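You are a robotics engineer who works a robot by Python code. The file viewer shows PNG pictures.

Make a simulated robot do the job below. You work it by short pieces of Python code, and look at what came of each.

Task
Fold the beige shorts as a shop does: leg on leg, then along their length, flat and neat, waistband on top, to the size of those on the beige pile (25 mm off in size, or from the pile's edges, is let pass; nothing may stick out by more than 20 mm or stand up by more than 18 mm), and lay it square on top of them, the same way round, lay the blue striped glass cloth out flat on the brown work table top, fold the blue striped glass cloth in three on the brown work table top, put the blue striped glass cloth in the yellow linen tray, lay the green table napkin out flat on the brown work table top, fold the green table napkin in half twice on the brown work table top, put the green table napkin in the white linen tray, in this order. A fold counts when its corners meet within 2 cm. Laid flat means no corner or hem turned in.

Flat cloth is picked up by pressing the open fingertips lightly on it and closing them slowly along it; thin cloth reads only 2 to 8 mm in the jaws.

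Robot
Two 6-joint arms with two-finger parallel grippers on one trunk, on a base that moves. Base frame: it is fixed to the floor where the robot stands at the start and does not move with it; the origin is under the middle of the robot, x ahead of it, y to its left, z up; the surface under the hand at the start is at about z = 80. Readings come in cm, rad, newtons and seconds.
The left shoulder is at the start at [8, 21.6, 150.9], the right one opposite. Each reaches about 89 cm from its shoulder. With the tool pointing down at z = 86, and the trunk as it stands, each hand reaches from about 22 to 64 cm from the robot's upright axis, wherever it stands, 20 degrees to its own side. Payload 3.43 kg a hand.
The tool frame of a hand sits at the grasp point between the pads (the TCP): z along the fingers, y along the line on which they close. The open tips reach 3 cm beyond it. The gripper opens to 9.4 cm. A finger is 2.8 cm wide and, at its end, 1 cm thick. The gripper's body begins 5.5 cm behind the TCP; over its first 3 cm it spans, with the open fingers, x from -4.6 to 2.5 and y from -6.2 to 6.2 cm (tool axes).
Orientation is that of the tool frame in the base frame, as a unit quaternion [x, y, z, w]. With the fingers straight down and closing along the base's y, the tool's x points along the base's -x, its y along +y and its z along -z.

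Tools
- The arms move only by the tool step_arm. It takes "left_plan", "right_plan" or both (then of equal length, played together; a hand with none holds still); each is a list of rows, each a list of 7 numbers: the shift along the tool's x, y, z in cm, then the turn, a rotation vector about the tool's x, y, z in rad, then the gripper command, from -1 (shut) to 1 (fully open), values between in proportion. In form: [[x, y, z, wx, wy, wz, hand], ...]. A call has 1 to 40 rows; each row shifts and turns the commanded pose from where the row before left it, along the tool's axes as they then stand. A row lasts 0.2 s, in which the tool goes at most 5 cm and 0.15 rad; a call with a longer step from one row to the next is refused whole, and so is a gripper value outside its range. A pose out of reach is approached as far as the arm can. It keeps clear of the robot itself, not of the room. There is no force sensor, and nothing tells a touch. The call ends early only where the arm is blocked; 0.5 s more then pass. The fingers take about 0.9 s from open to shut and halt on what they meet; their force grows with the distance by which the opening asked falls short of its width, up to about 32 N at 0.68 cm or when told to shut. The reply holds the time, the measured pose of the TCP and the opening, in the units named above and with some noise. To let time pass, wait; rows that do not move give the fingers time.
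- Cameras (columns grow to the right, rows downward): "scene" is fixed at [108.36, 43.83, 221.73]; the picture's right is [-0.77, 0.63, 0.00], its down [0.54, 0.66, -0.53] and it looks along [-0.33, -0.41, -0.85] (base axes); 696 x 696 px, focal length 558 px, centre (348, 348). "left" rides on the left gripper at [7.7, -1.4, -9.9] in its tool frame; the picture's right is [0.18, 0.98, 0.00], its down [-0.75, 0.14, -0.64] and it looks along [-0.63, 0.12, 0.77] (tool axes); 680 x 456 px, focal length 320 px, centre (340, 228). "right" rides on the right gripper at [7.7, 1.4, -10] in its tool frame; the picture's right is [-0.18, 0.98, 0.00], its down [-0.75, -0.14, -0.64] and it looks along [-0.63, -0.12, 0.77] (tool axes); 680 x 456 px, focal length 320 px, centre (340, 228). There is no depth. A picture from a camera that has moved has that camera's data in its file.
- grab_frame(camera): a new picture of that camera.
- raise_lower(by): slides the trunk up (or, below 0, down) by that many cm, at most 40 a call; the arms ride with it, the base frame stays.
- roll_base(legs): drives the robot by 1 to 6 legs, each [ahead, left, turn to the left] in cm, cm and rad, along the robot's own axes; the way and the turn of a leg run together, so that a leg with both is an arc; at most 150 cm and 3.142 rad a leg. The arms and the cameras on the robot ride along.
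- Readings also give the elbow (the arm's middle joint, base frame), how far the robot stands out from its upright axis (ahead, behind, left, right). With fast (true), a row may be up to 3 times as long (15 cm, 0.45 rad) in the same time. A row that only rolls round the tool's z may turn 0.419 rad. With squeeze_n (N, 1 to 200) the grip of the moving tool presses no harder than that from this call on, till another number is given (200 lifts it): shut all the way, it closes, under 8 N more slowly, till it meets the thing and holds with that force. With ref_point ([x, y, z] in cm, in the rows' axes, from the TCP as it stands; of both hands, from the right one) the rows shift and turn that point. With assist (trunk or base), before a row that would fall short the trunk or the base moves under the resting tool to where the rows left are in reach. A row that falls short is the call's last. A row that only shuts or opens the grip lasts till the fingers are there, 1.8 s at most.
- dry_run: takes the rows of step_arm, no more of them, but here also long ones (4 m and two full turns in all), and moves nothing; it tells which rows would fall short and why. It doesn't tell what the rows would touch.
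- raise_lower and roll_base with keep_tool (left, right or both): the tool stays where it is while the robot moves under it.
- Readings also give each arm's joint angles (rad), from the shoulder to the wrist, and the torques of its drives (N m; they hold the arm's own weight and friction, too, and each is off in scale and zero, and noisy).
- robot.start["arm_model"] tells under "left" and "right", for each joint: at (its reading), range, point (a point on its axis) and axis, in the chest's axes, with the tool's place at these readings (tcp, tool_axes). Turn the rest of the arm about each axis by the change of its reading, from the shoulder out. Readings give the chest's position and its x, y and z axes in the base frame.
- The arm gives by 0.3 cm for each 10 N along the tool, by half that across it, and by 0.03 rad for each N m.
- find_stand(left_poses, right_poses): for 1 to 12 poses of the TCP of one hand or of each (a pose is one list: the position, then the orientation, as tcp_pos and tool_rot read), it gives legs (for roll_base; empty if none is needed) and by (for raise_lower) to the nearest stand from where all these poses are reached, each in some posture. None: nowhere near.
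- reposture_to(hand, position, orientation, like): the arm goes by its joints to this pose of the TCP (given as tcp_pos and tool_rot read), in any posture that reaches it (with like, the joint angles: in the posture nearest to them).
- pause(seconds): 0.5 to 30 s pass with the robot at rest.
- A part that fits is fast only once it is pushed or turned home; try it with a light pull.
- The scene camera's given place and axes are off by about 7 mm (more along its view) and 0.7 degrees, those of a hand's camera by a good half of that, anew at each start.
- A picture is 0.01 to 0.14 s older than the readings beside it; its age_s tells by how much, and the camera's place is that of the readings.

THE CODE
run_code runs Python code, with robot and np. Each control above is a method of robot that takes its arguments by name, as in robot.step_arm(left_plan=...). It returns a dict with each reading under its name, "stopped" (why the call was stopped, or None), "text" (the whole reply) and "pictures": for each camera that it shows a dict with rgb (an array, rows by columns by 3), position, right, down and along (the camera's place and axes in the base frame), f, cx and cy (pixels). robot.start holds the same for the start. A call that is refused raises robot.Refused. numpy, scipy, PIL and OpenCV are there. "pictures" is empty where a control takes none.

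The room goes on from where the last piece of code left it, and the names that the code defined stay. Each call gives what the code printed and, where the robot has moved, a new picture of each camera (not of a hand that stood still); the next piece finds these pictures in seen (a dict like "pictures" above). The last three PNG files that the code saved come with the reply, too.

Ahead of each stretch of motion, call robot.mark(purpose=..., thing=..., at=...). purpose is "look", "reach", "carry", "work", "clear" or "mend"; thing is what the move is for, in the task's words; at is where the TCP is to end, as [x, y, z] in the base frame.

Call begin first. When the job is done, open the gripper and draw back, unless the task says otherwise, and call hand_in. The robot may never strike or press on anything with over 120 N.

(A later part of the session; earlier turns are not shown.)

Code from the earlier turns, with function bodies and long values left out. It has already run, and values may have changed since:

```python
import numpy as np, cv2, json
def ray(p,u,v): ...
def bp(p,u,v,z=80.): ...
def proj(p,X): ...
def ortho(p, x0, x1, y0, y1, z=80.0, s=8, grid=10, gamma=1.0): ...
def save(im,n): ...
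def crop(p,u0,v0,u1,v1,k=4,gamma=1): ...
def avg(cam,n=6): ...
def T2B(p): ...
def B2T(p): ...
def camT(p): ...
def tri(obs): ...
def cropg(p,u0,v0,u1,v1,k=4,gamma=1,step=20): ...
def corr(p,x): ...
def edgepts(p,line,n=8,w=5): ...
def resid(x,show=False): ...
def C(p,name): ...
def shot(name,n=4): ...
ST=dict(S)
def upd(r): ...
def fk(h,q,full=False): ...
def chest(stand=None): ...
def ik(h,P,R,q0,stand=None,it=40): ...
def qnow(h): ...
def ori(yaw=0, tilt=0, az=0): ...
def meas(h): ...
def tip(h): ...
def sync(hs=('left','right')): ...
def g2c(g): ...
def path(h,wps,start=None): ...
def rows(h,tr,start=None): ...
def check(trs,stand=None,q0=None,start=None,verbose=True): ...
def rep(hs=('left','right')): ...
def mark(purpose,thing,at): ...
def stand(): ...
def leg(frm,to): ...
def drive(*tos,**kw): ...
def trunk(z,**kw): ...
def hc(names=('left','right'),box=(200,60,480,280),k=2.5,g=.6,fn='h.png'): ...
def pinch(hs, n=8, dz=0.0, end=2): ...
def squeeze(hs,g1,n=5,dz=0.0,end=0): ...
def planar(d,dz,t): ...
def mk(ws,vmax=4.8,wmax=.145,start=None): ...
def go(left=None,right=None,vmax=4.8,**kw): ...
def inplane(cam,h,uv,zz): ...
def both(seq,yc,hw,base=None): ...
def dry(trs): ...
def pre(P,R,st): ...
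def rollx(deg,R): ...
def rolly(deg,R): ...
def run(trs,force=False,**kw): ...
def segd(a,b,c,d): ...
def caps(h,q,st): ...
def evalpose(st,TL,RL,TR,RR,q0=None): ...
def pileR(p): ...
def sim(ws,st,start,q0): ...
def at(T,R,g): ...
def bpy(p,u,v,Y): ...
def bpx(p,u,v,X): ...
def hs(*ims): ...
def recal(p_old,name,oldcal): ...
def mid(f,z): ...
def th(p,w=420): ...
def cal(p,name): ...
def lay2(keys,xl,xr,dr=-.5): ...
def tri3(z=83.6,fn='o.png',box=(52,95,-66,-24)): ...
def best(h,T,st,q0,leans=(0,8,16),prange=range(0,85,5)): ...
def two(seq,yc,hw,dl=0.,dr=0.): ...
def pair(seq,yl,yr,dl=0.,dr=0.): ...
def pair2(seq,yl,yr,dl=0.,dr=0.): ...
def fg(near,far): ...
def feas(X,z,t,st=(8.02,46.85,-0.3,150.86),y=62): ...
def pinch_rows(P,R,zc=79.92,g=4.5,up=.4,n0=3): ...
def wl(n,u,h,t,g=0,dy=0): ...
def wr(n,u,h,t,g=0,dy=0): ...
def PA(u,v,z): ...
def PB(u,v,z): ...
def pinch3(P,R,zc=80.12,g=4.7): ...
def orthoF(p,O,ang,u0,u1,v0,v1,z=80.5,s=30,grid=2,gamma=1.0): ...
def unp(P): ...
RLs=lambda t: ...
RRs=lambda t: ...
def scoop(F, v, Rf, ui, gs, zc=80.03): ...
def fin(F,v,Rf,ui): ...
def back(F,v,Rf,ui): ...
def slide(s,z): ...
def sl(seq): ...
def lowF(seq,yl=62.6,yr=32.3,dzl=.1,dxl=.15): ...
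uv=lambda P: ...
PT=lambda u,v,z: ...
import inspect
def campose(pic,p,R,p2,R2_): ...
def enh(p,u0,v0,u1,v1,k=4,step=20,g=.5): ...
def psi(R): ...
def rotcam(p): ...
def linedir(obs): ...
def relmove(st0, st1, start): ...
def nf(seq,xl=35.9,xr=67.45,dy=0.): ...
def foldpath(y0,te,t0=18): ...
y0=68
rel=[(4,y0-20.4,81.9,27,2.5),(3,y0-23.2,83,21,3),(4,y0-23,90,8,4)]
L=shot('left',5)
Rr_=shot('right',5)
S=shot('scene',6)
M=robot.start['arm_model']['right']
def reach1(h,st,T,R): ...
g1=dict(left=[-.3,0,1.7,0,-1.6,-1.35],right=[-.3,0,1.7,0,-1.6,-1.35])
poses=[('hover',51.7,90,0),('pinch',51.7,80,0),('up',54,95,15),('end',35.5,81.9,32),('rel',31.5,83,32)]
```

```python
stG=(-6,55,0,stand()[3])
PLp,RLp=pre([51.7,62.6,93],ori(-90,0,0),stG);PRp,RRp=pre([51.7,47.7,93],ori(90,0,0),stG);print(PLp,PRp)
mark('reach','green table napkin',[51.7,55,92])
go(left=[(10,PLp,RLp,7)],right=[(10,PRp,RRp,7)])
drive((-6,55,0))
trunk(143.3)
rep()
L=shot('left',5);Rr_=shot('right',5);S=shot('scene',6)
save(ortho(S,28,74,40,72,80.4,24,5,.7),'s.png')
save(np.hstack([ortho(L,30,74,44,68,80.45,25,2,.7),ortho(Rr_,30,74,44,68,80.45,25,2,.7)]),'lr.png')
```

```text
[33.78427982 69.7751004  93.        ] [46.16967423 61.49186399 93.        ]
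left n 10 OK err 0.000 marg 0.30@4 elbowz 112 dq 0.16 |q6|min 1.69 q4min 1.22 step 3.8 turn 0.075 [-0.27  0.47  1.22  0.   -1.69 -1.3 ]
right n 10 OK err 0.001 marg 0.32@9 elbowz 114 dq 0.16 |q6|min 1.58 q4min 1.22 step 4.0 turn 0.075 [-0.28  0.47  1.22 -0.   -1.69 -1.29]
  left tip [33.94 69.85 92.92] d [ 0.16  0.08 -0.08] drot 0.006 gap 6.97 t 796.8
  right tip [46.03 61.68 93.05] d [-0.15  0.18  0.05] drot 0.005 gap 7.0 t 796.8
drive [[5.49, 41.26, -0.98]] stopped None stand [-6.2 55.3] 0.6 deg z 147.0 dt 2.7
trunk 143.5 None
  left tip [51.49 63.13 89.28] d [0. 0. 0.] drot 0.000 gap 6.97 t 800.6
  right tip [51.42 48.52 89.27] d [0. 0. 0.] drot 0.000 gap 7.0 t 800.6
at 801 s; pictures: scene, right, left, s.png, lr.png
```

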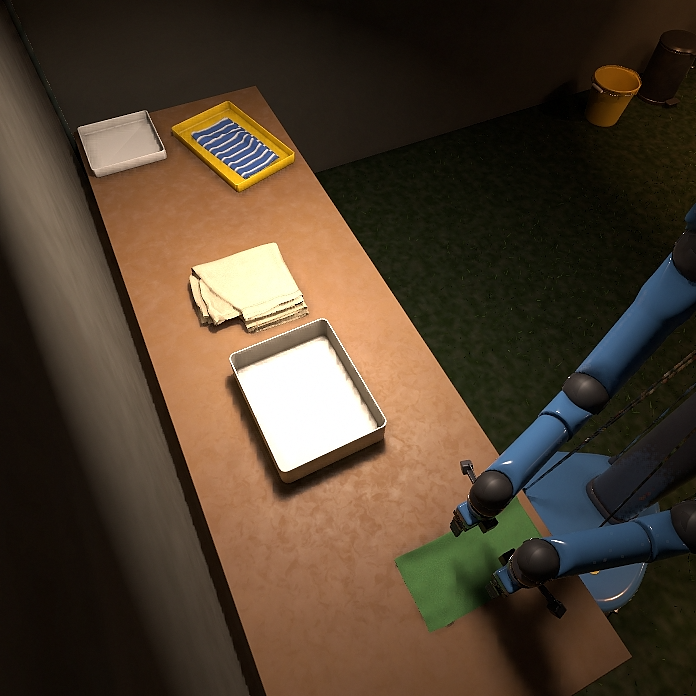

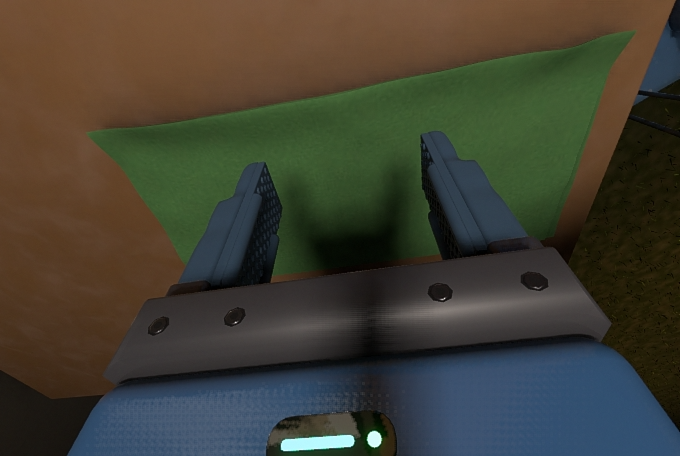

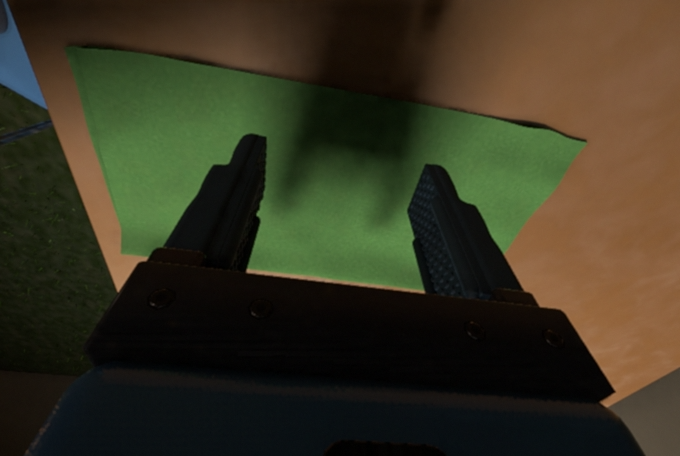

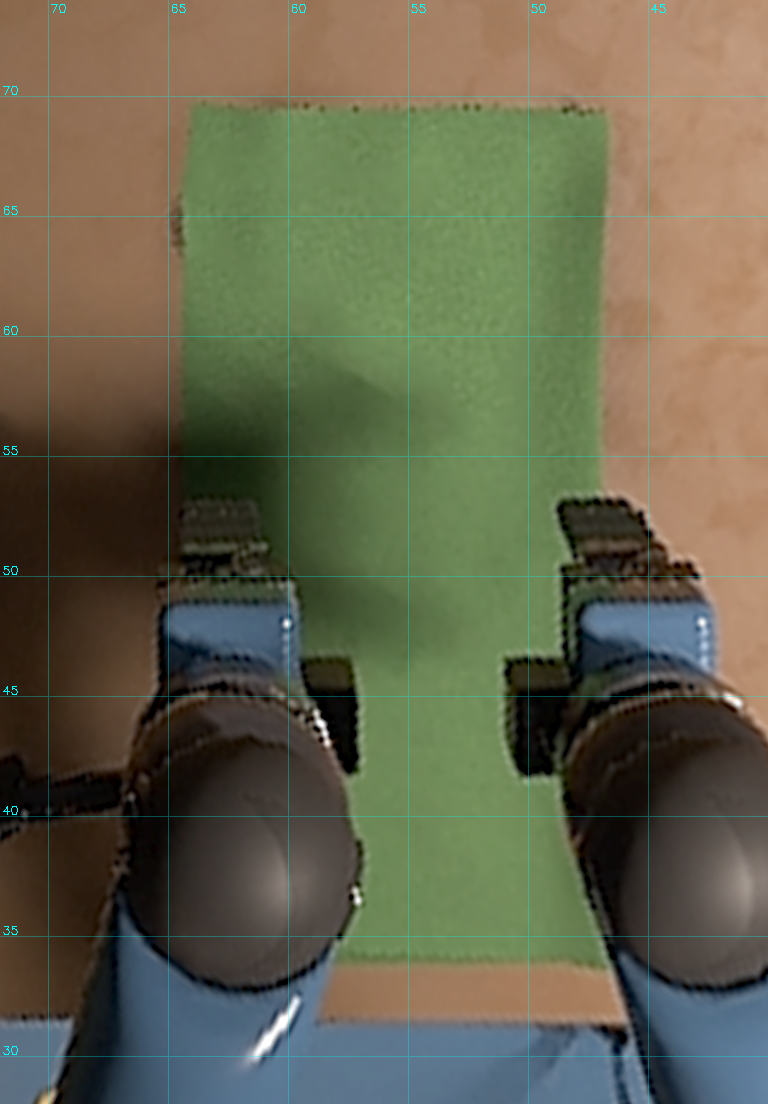

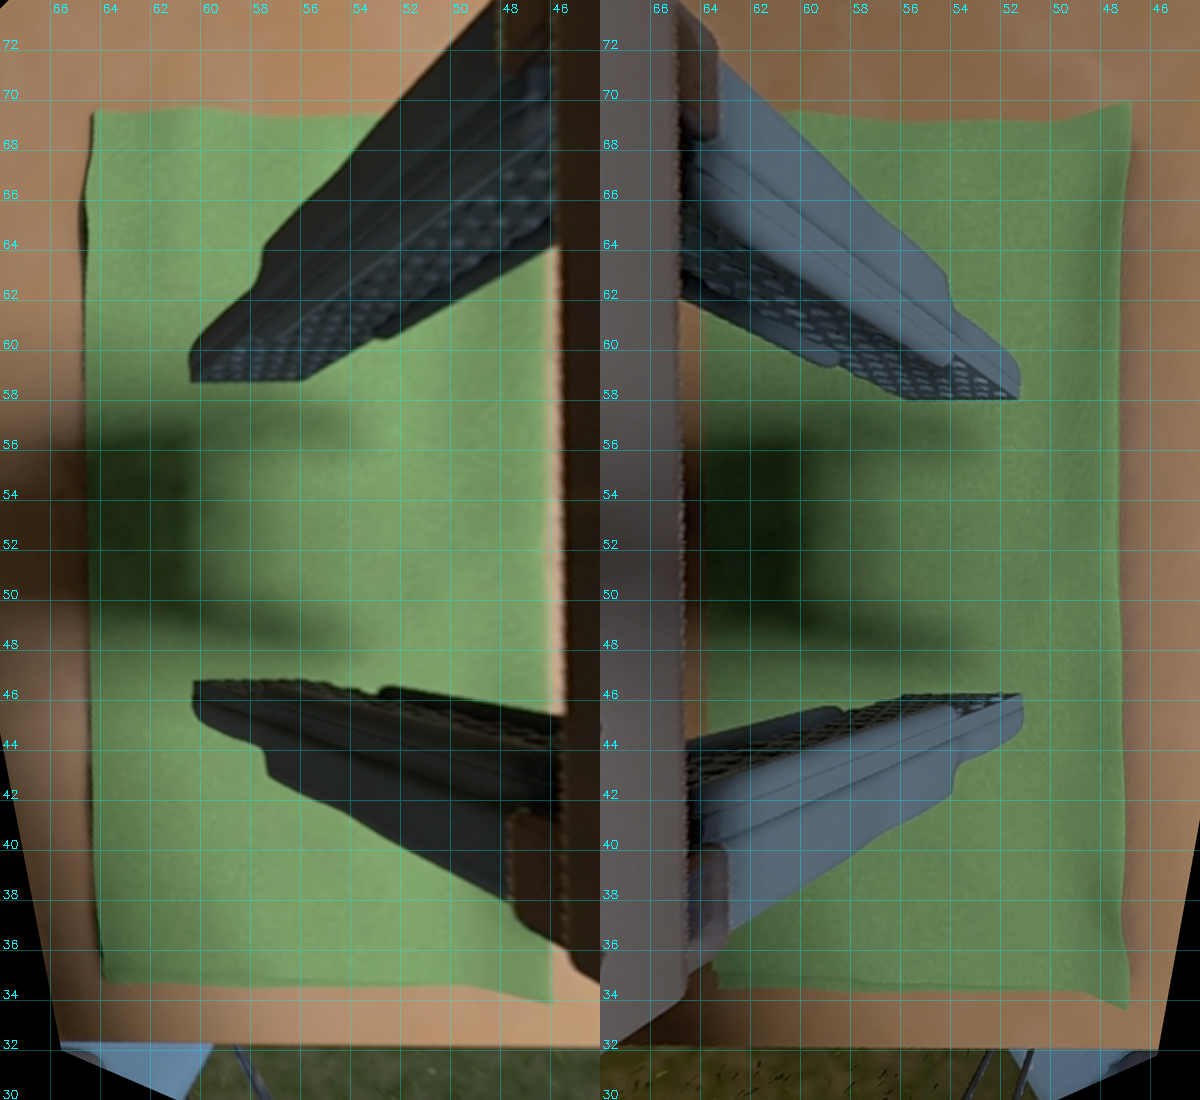

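```python
XL2=52.1;YL2,YR2=62.4,48.3
seq=[(5,XL2,81.6,0,7),(2,XL2,80.15,0,7),(1,XL2,80.12,0,7),(6,XL2,80.15,0,4)]
trs=mk(pair(seq,YL2,YR2));check(trs);dry(trs)
mark('reach','green table napkin',[XL2,55.3,83.1])
run(trs)
L=shot('left',4);Rr_=shot('right',4);S=shot('scene',4)
save(np.vstack([crop(L,100,30,600,240,3,.6),crop(Rr_,100,30,600,240,3,.6)]),'lr.png')
save(ortho(S,28,74,40,72,80.4,24,5,.7),'s.png')
```

```text
left n 14 OK err 0.001 marg 0.35@0 elbowz 113 dq 0.10 |q6|min 1.31 q4min 0.72 step 2.1 turn 0.001 [-0.29  0.59  0.72  0.   -1.31 -1.29]
right n 14 OK err 0.001 marg 0.35@0 elbowz 113 dq 0.10 |q6|min 1.33 q4min 0.76 step 2.1 turn 0.002 [-0.27  0.56  0.76 -0.   -1.33 -1.29]
every row is in reach
left n 14 OK err 0.001 marg 0.35@0 elbowz 113 dq 0.10 |q6|min 1.31 q4min 0.72 step 2.1 turn 0.001 [-0.29  0.59  0.72  0.   -1.31 -1.29]
right n 14 OK err 0.001 marg 0.35@0 elbowz 113 dq 0.10 |q6|min 1.33 q4min 0.76 step 2.1 turn 0.002 [-0.27  0.56  0.76 -0.   -1.33 -1.29]
  left tip [51.92 62.52 80.15] d [-0.19  0.13  0.  ] drot 0.005 gap 3.85 t 805.0
  right tip [52.19 48.35 80.24] d [0.09 0.05 0.09] drot 0.002 gap 3.87 t 805.0
at 805 s; pictures: scene, right, left, lr.png, s.png
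```

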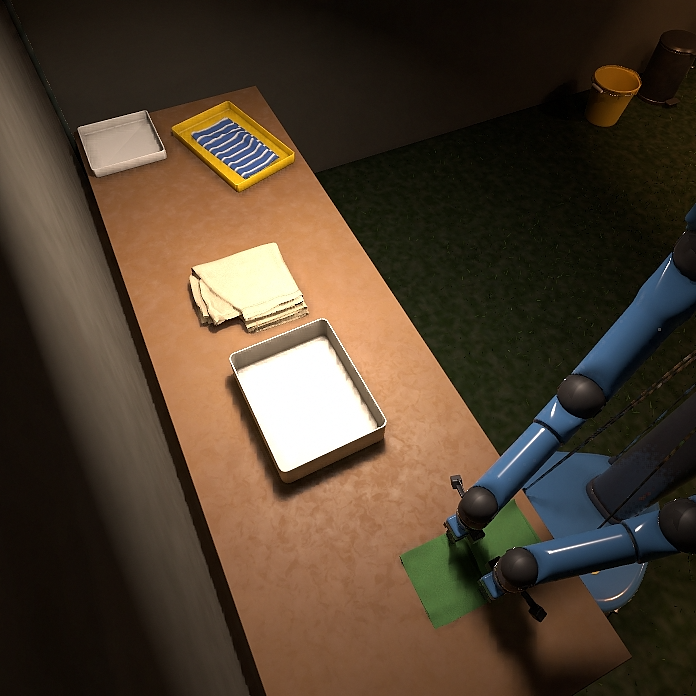

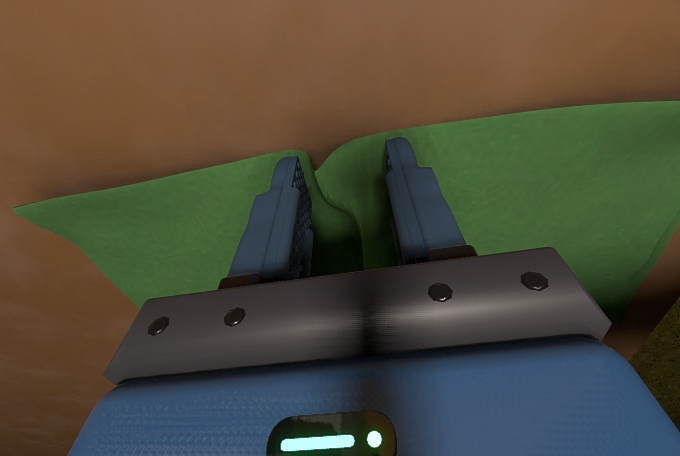

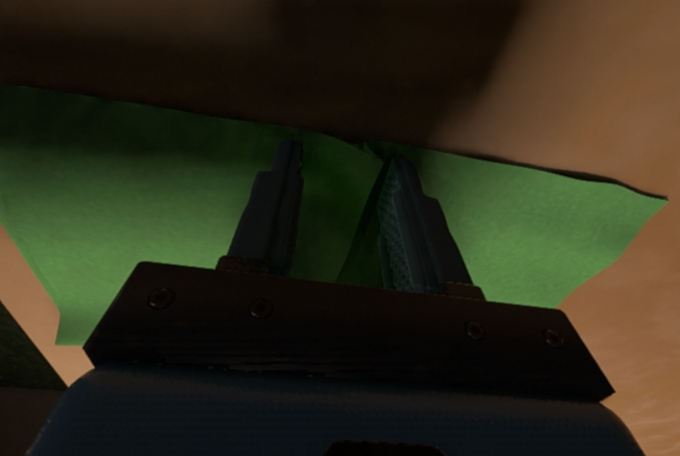

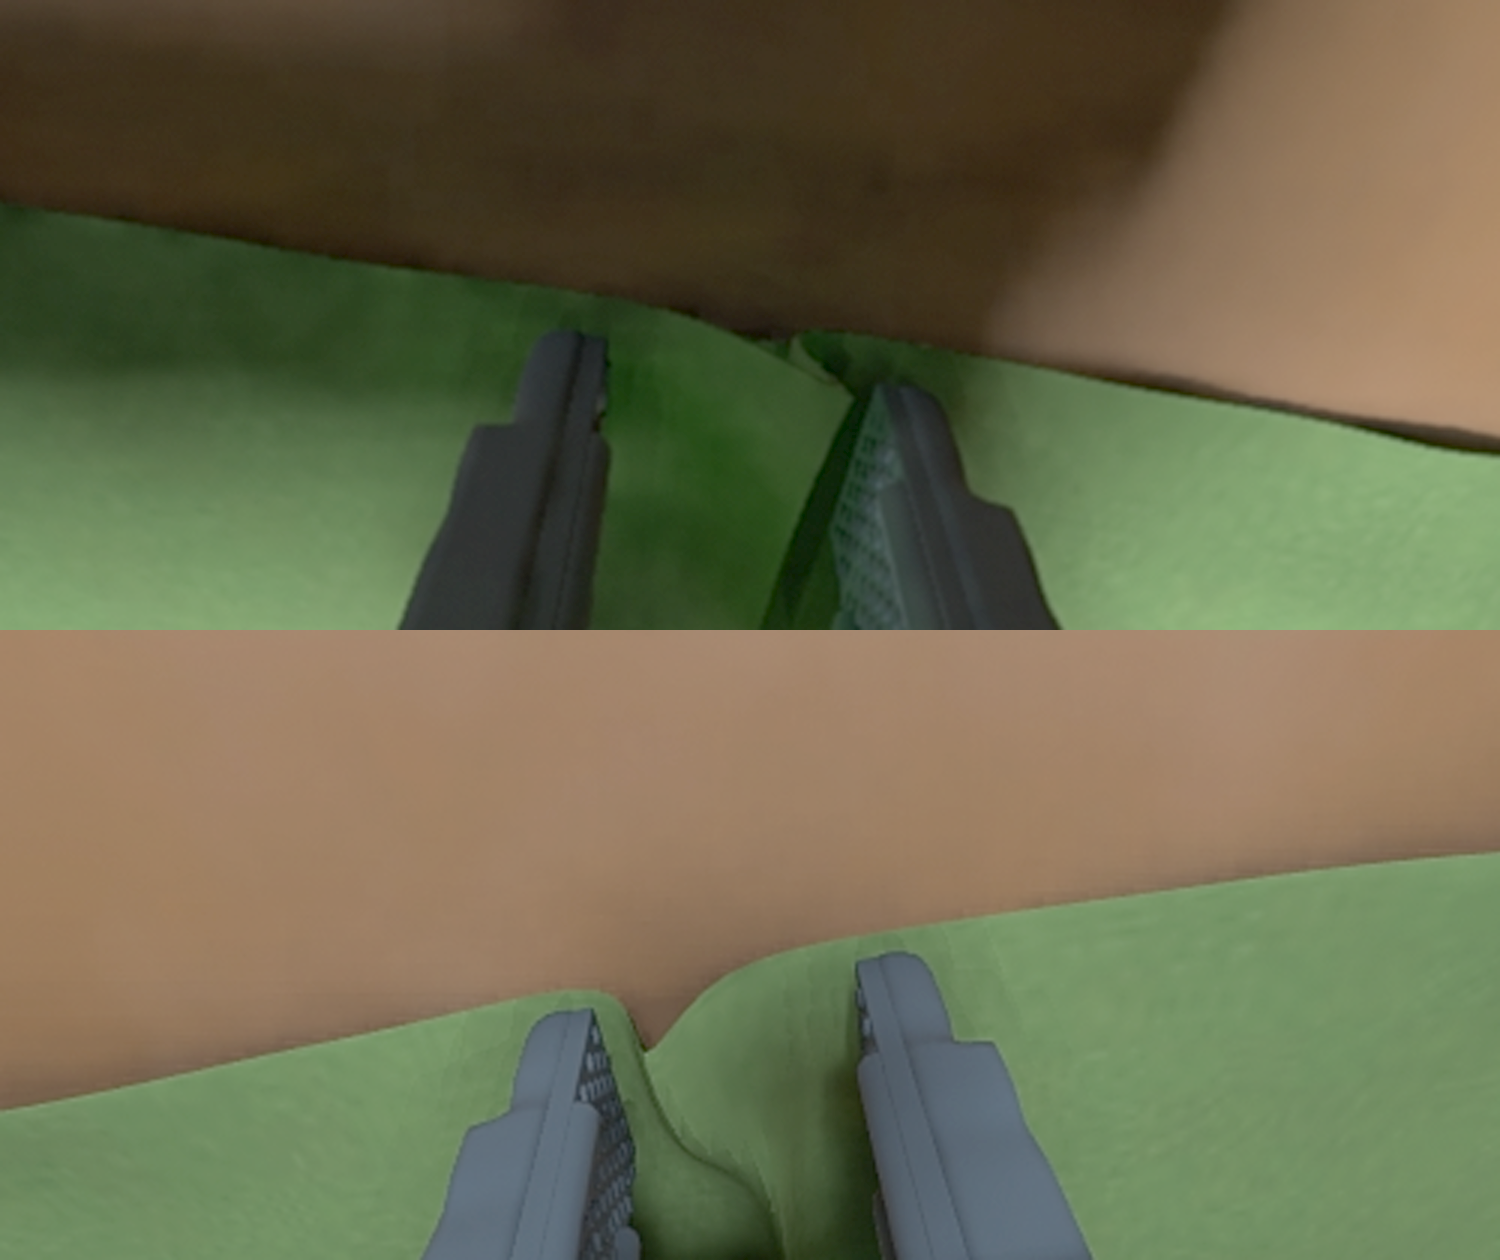

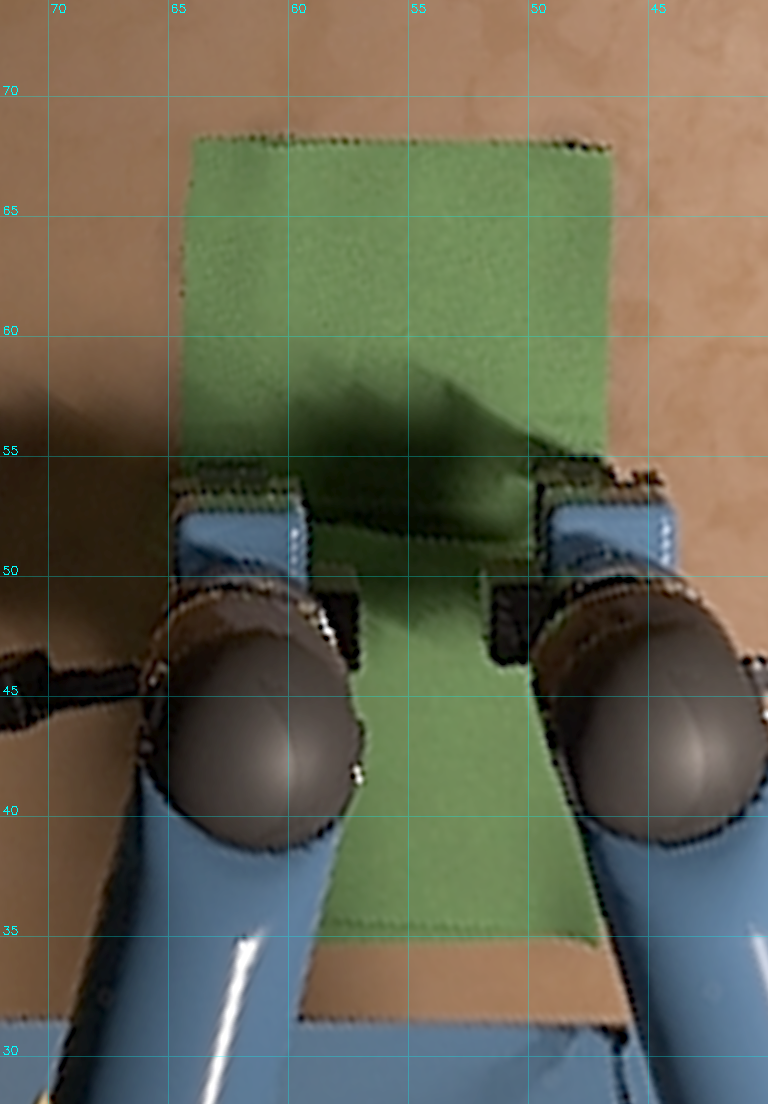

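```python
L=shot('left',12)
save(cropg(L,295,115,415,205,11,.4,20),'l.png')
save(ortho(L,33,72,44,67,80.4,30,2,.55),'lo.png')
```

```text
at 805 s; pictures: l.png, lo.png
```

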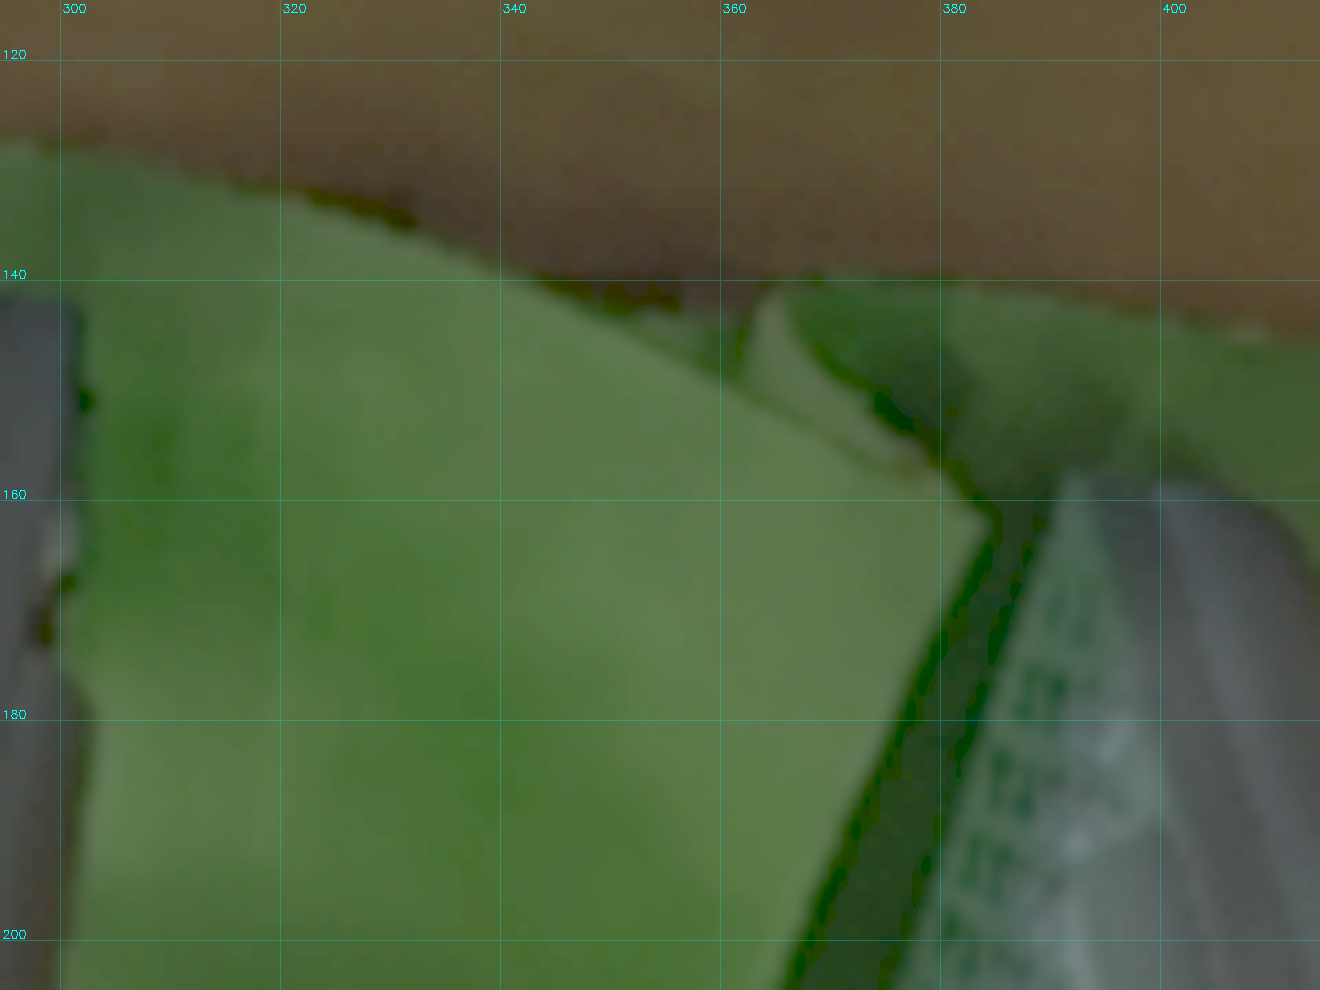

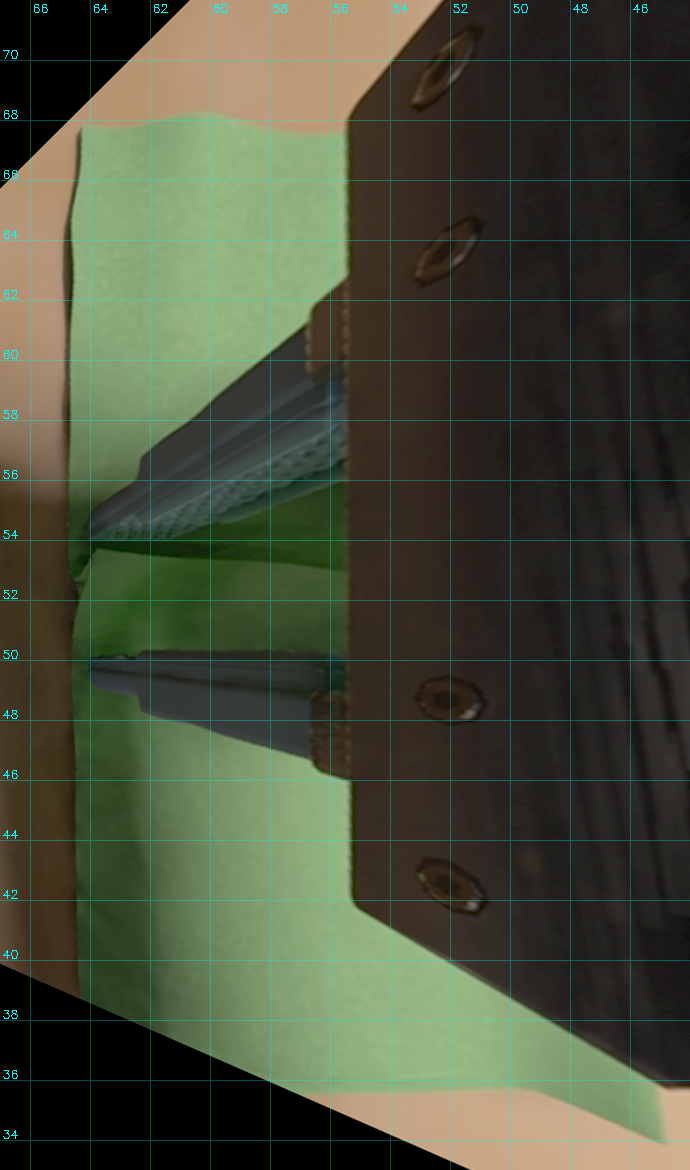

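```python
seq=[(7,XL2,80.22,0,1.1),(1,XL2,80.25,0,0),(3,XL2,80.7,0,0)]
go(**pair(seq,YL2,YR2))
L=shot('left',6);Rr_=shot('right',6);S=shot('scene',6)
save(np.vstack([cropg(L,280,110,420,200,8,.4),cropg(Rr_,270,110,410,200,8,.6)]),'lr.png')
save(ortho(S,28,74,40,72,80.4,24,2,.7),'s.png')
```

```text
left n 11 OK err 0.001 marg 0.67@10 elbowz 115 dq 0.01 |q6|min 1.31 q4min 0.73 step 0.2 turn 0.000 [-0.29  0.57  0.76  0.   -1.34 -1.29]
right n 11 OK err 0.001 marg 0.65@10 elbowz 115 dq 0.01 |q6|min 1.33 q4min 0.76 step 0.2 turn 0.000 [-0.27  0.55  0.8  -0.   -1.35 -1.29]
  left tip [52.   62.39 80.56] d [-0.11 -0.01 -0.14] drot 0.005 gap 0.24 t 813.8
  right tip [52.21 48.42 80.69] d [ 0.1   0.1  -0.01] drot 0.005 gap 0.29 t 813.8
at 814 s; pictures: scene, right, left, lr.png, s.png
```

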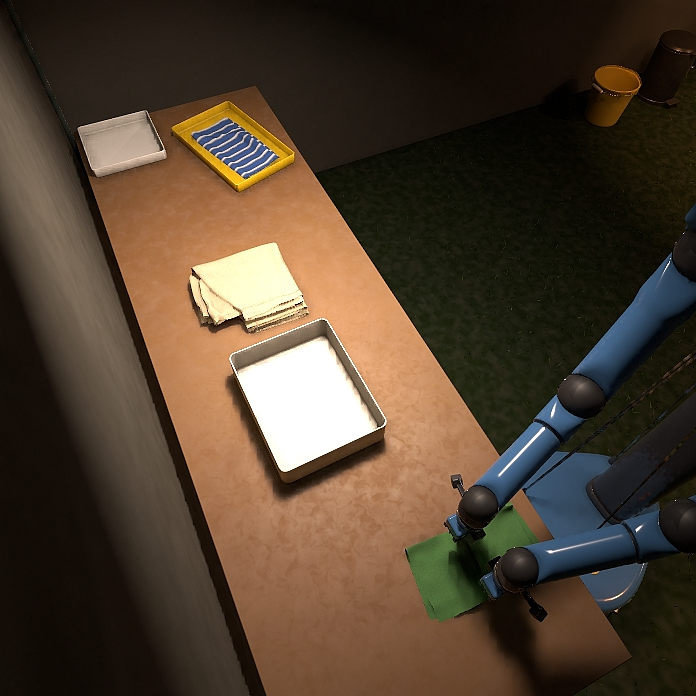

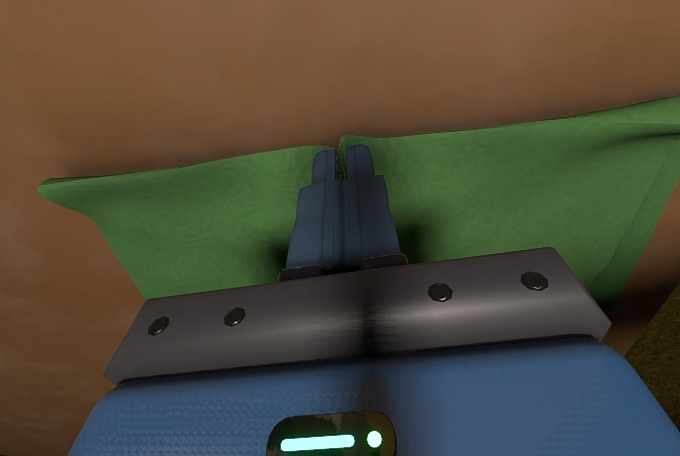

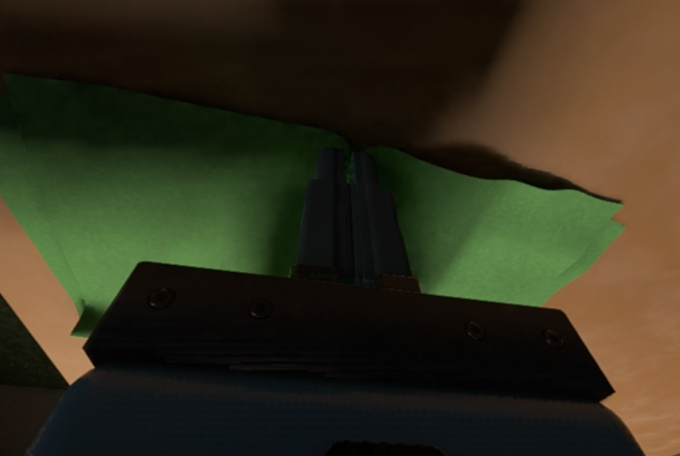

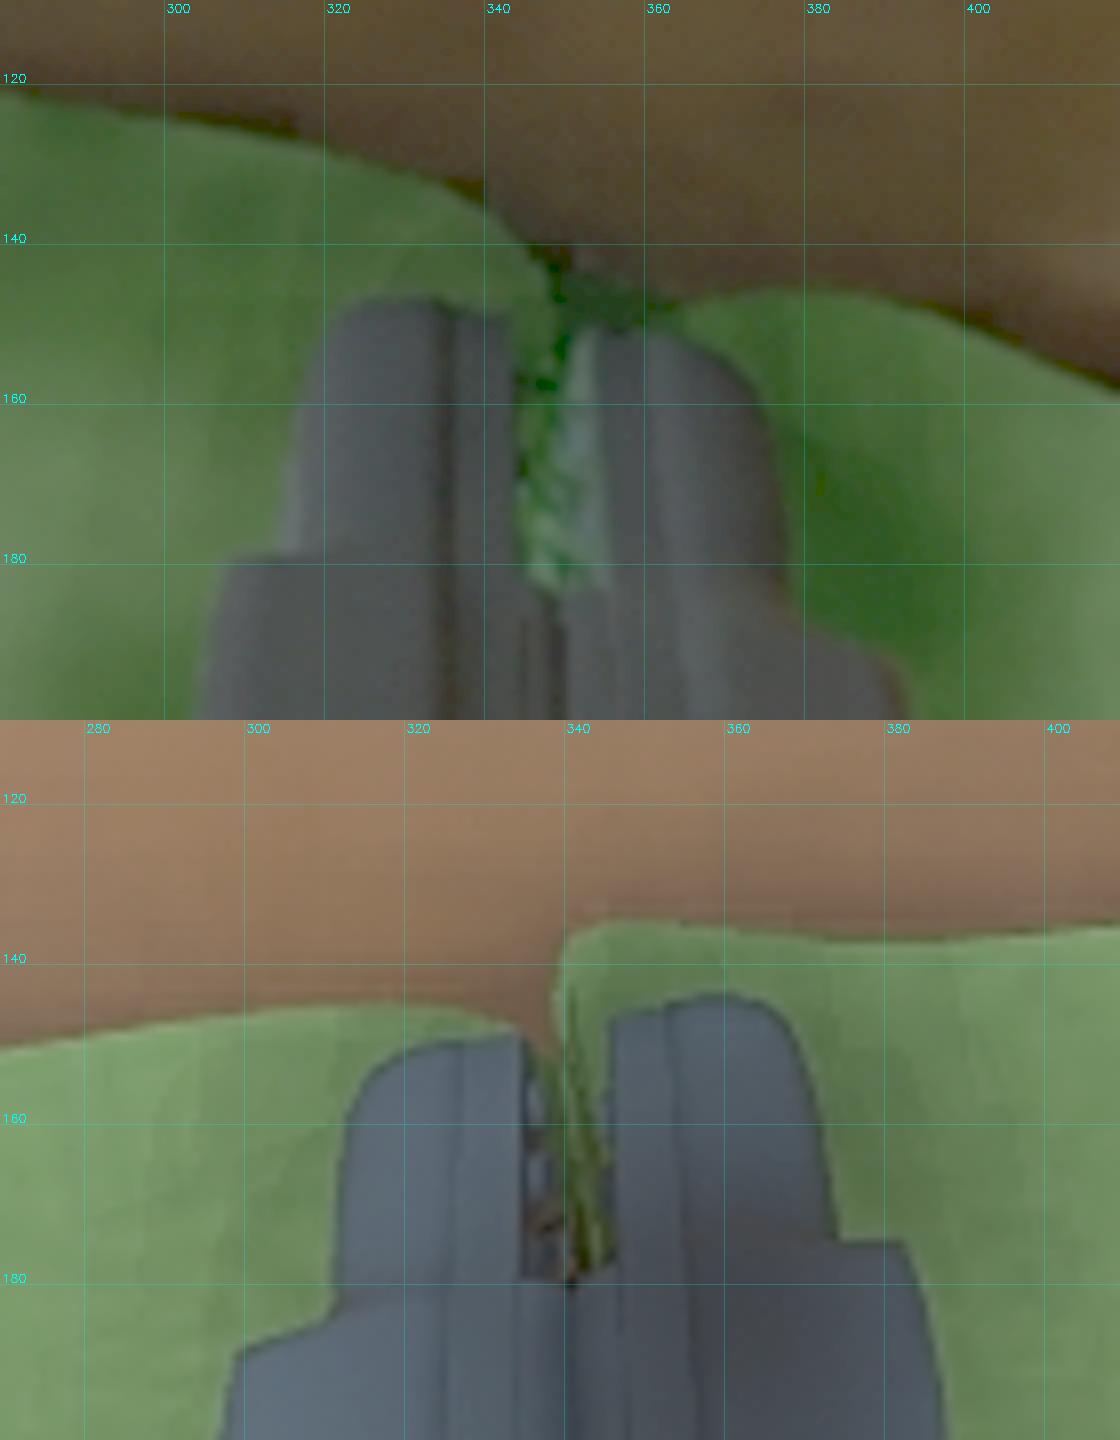

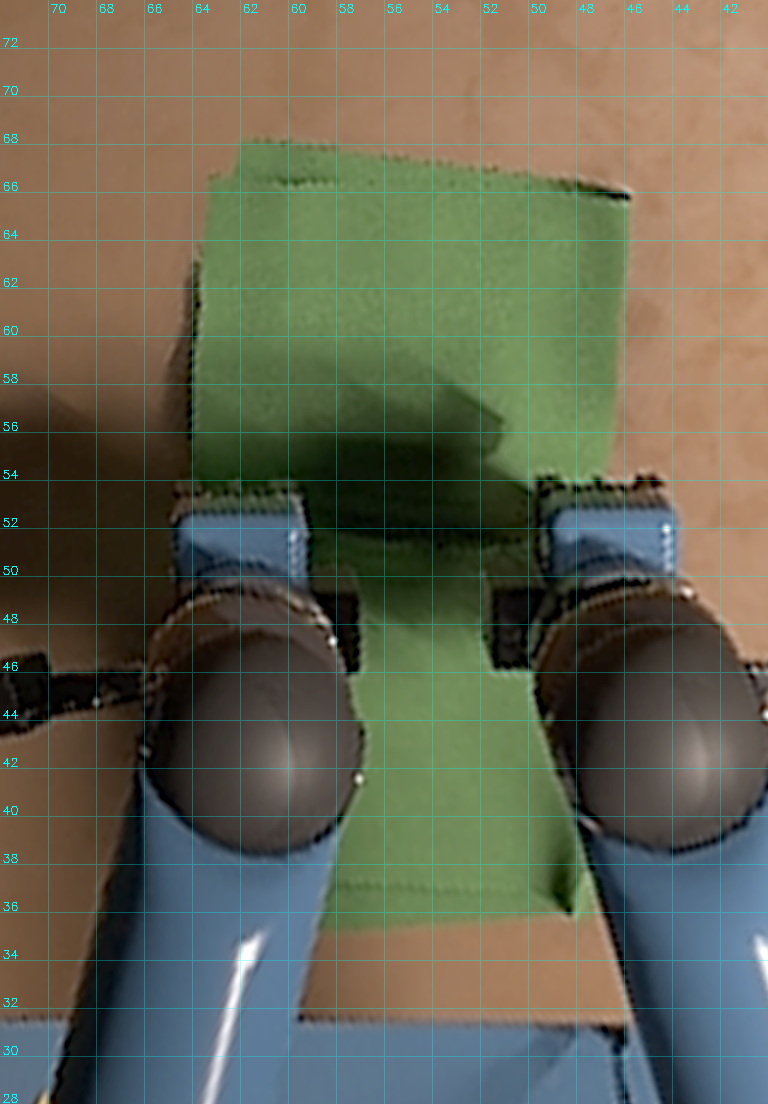

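```python
mark('mend','green table napkin',[XL2,55.3,83.2])
seq=[(2,XL2,80.25,0,0),(10,XL2,80.22,0,7.1),(2,XL2,80.25,0,7.1),(2,XL2,82,0,7.1)]
go(**pair(seq,YL2,YR2))
L=shot('left',6);Rr_=shot('right',6);S=shot('scene',6)
save(np.vstack([crop(L,0,30,680,330,2.2,.5),crop(Rr_,0,30,680,330,2.2,.6)]),'lr.png')
save(ortho(S,28,74,40,72,80.4,24,2,.7),'s.png')
```

```text
left n 16 OK err 0.001 marg 0.60@15 elbowz 114 dq 0.06 |q6|min 1.32 q4min 0.75 step 0.9 turn 0.000 [-0.29  0.55  0.86  0.   -1.4  -1.29]
right n 16 OK err 0.001 marg 0.59@15 elbowz 114 dq 0.06 |q6|min 1.34 q4min 0.78 step 0.9 turn 0.000 [-0.27  0.53  0.88 -0.   -1.42 -1.29]
  left tip [52.   62.38 82.03] d [-0.08 -0.03  0.03] drot 0.007 gap 7.11 t 829.3
  right tip [52.4  48.25 81.96] d [ 0.3  -0.05 -0.04] drot 0.002 gap 7.12 t 829.3
at 829 s; pictures: scene, right, left, lr.png, s.png
```

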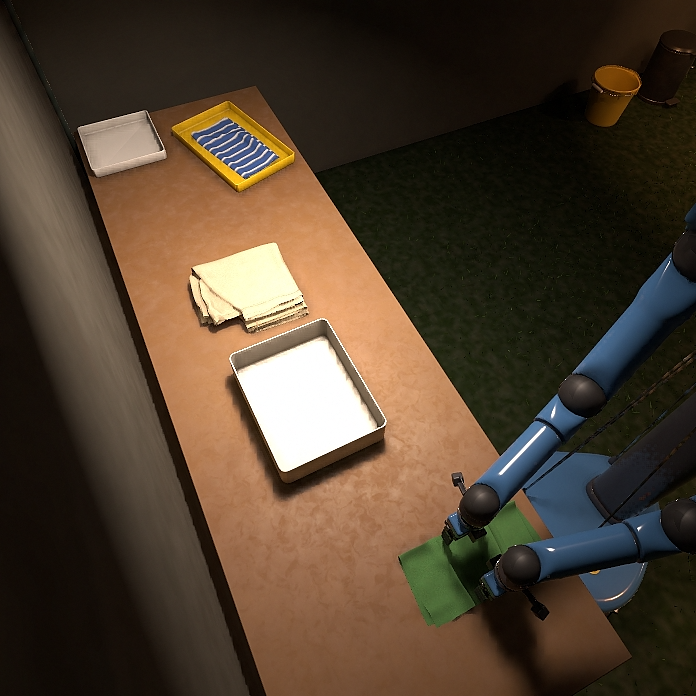

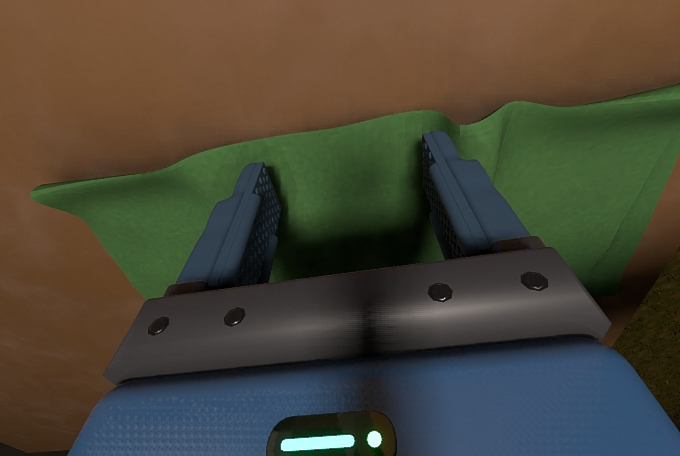

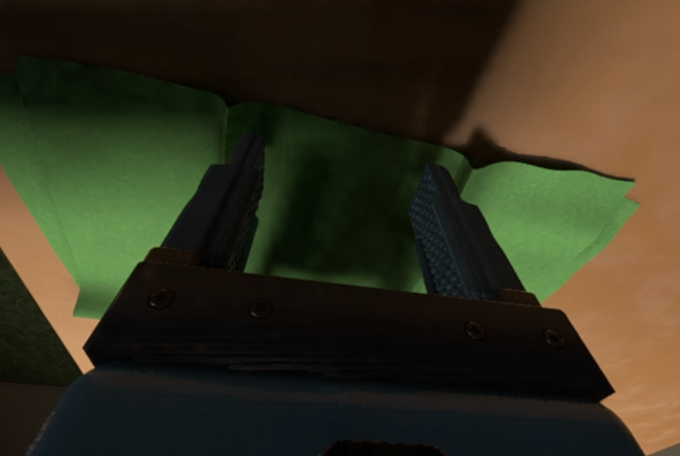

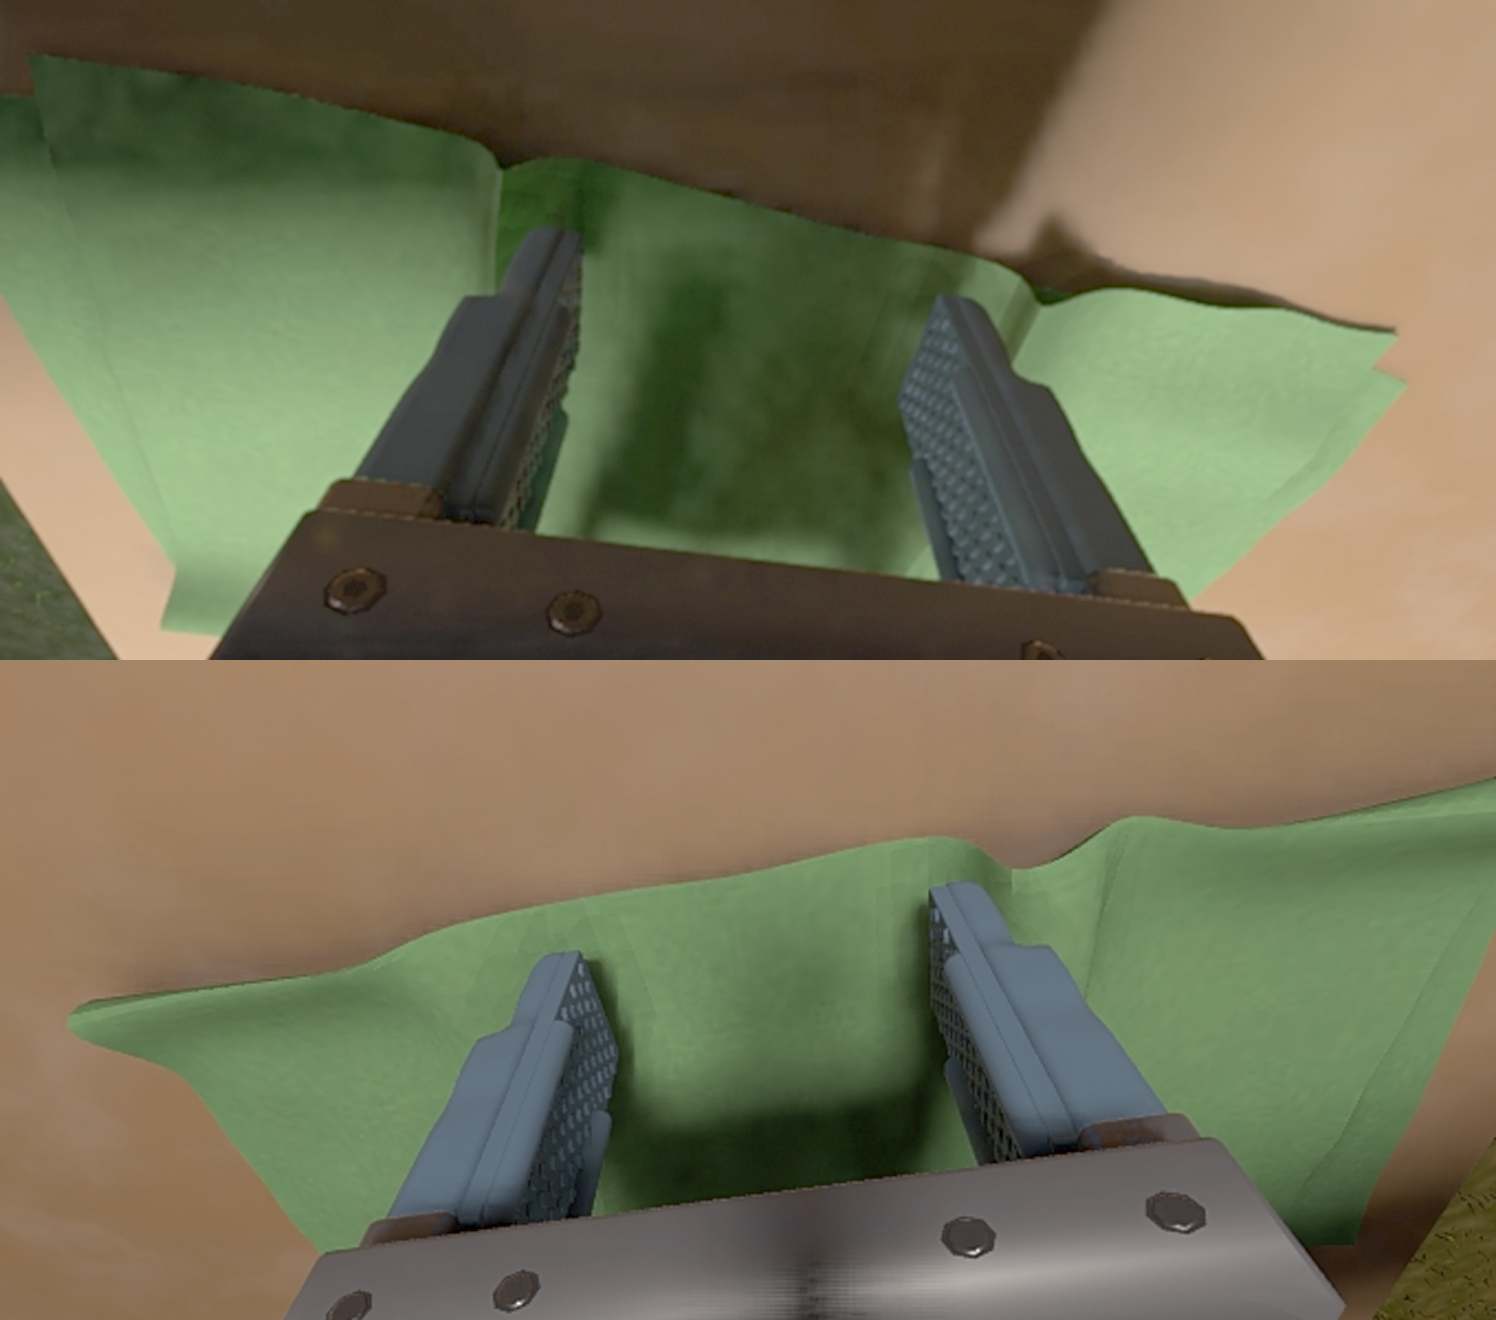

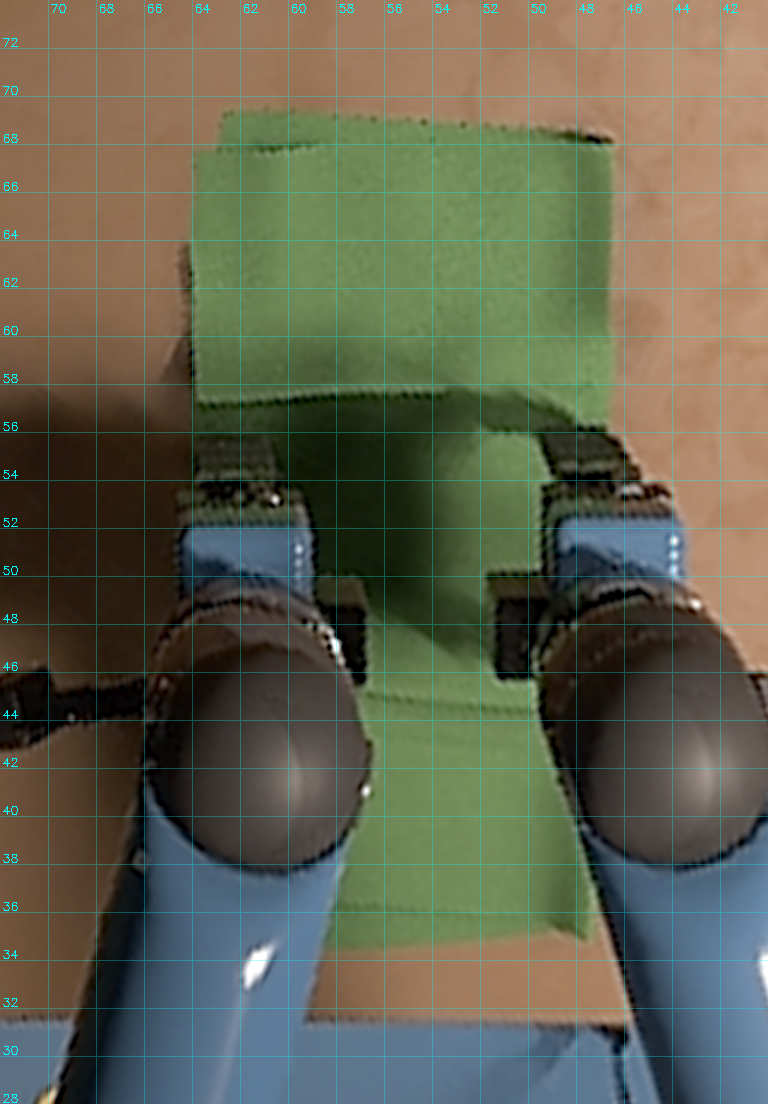

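```python
save(np.hstack([ortho(L,31,73,50,68,80.4,28,2,.5),ortho(Rr_,31,73,43,61,80.4,28,2,.6)]),'lr.png')
for nm,p,pts in (('L',L,[(215,95),(227,106),(258,102),(445,148),(472,168),(505,161),(15,55),(634,181),(639,204)]),('R',Rr_,[(430,110),(465,124),(515,102),(200,151),(160,171),(30,193)])):
    print(nm,[bp(p,u,v,80.4)[:2].round(1).tolist() for u,v in pts])
```

```text
L [[46.2, 64.5], [46.7, 64.1], [48.0, 64.5], [57.1, 64.0], [58.9, 63.2], [60.3, 63.9], [38.3, 64.5], [67.5, 64.1], [68.9, 62.9]]
R [[47.9, 46.3], [46.2, 47.3], [44.1, 46.7], [59.2, 46.3], [61.7, 46.9], [69.5, 46.9]]
at 829 s; pictures: lr.png
```

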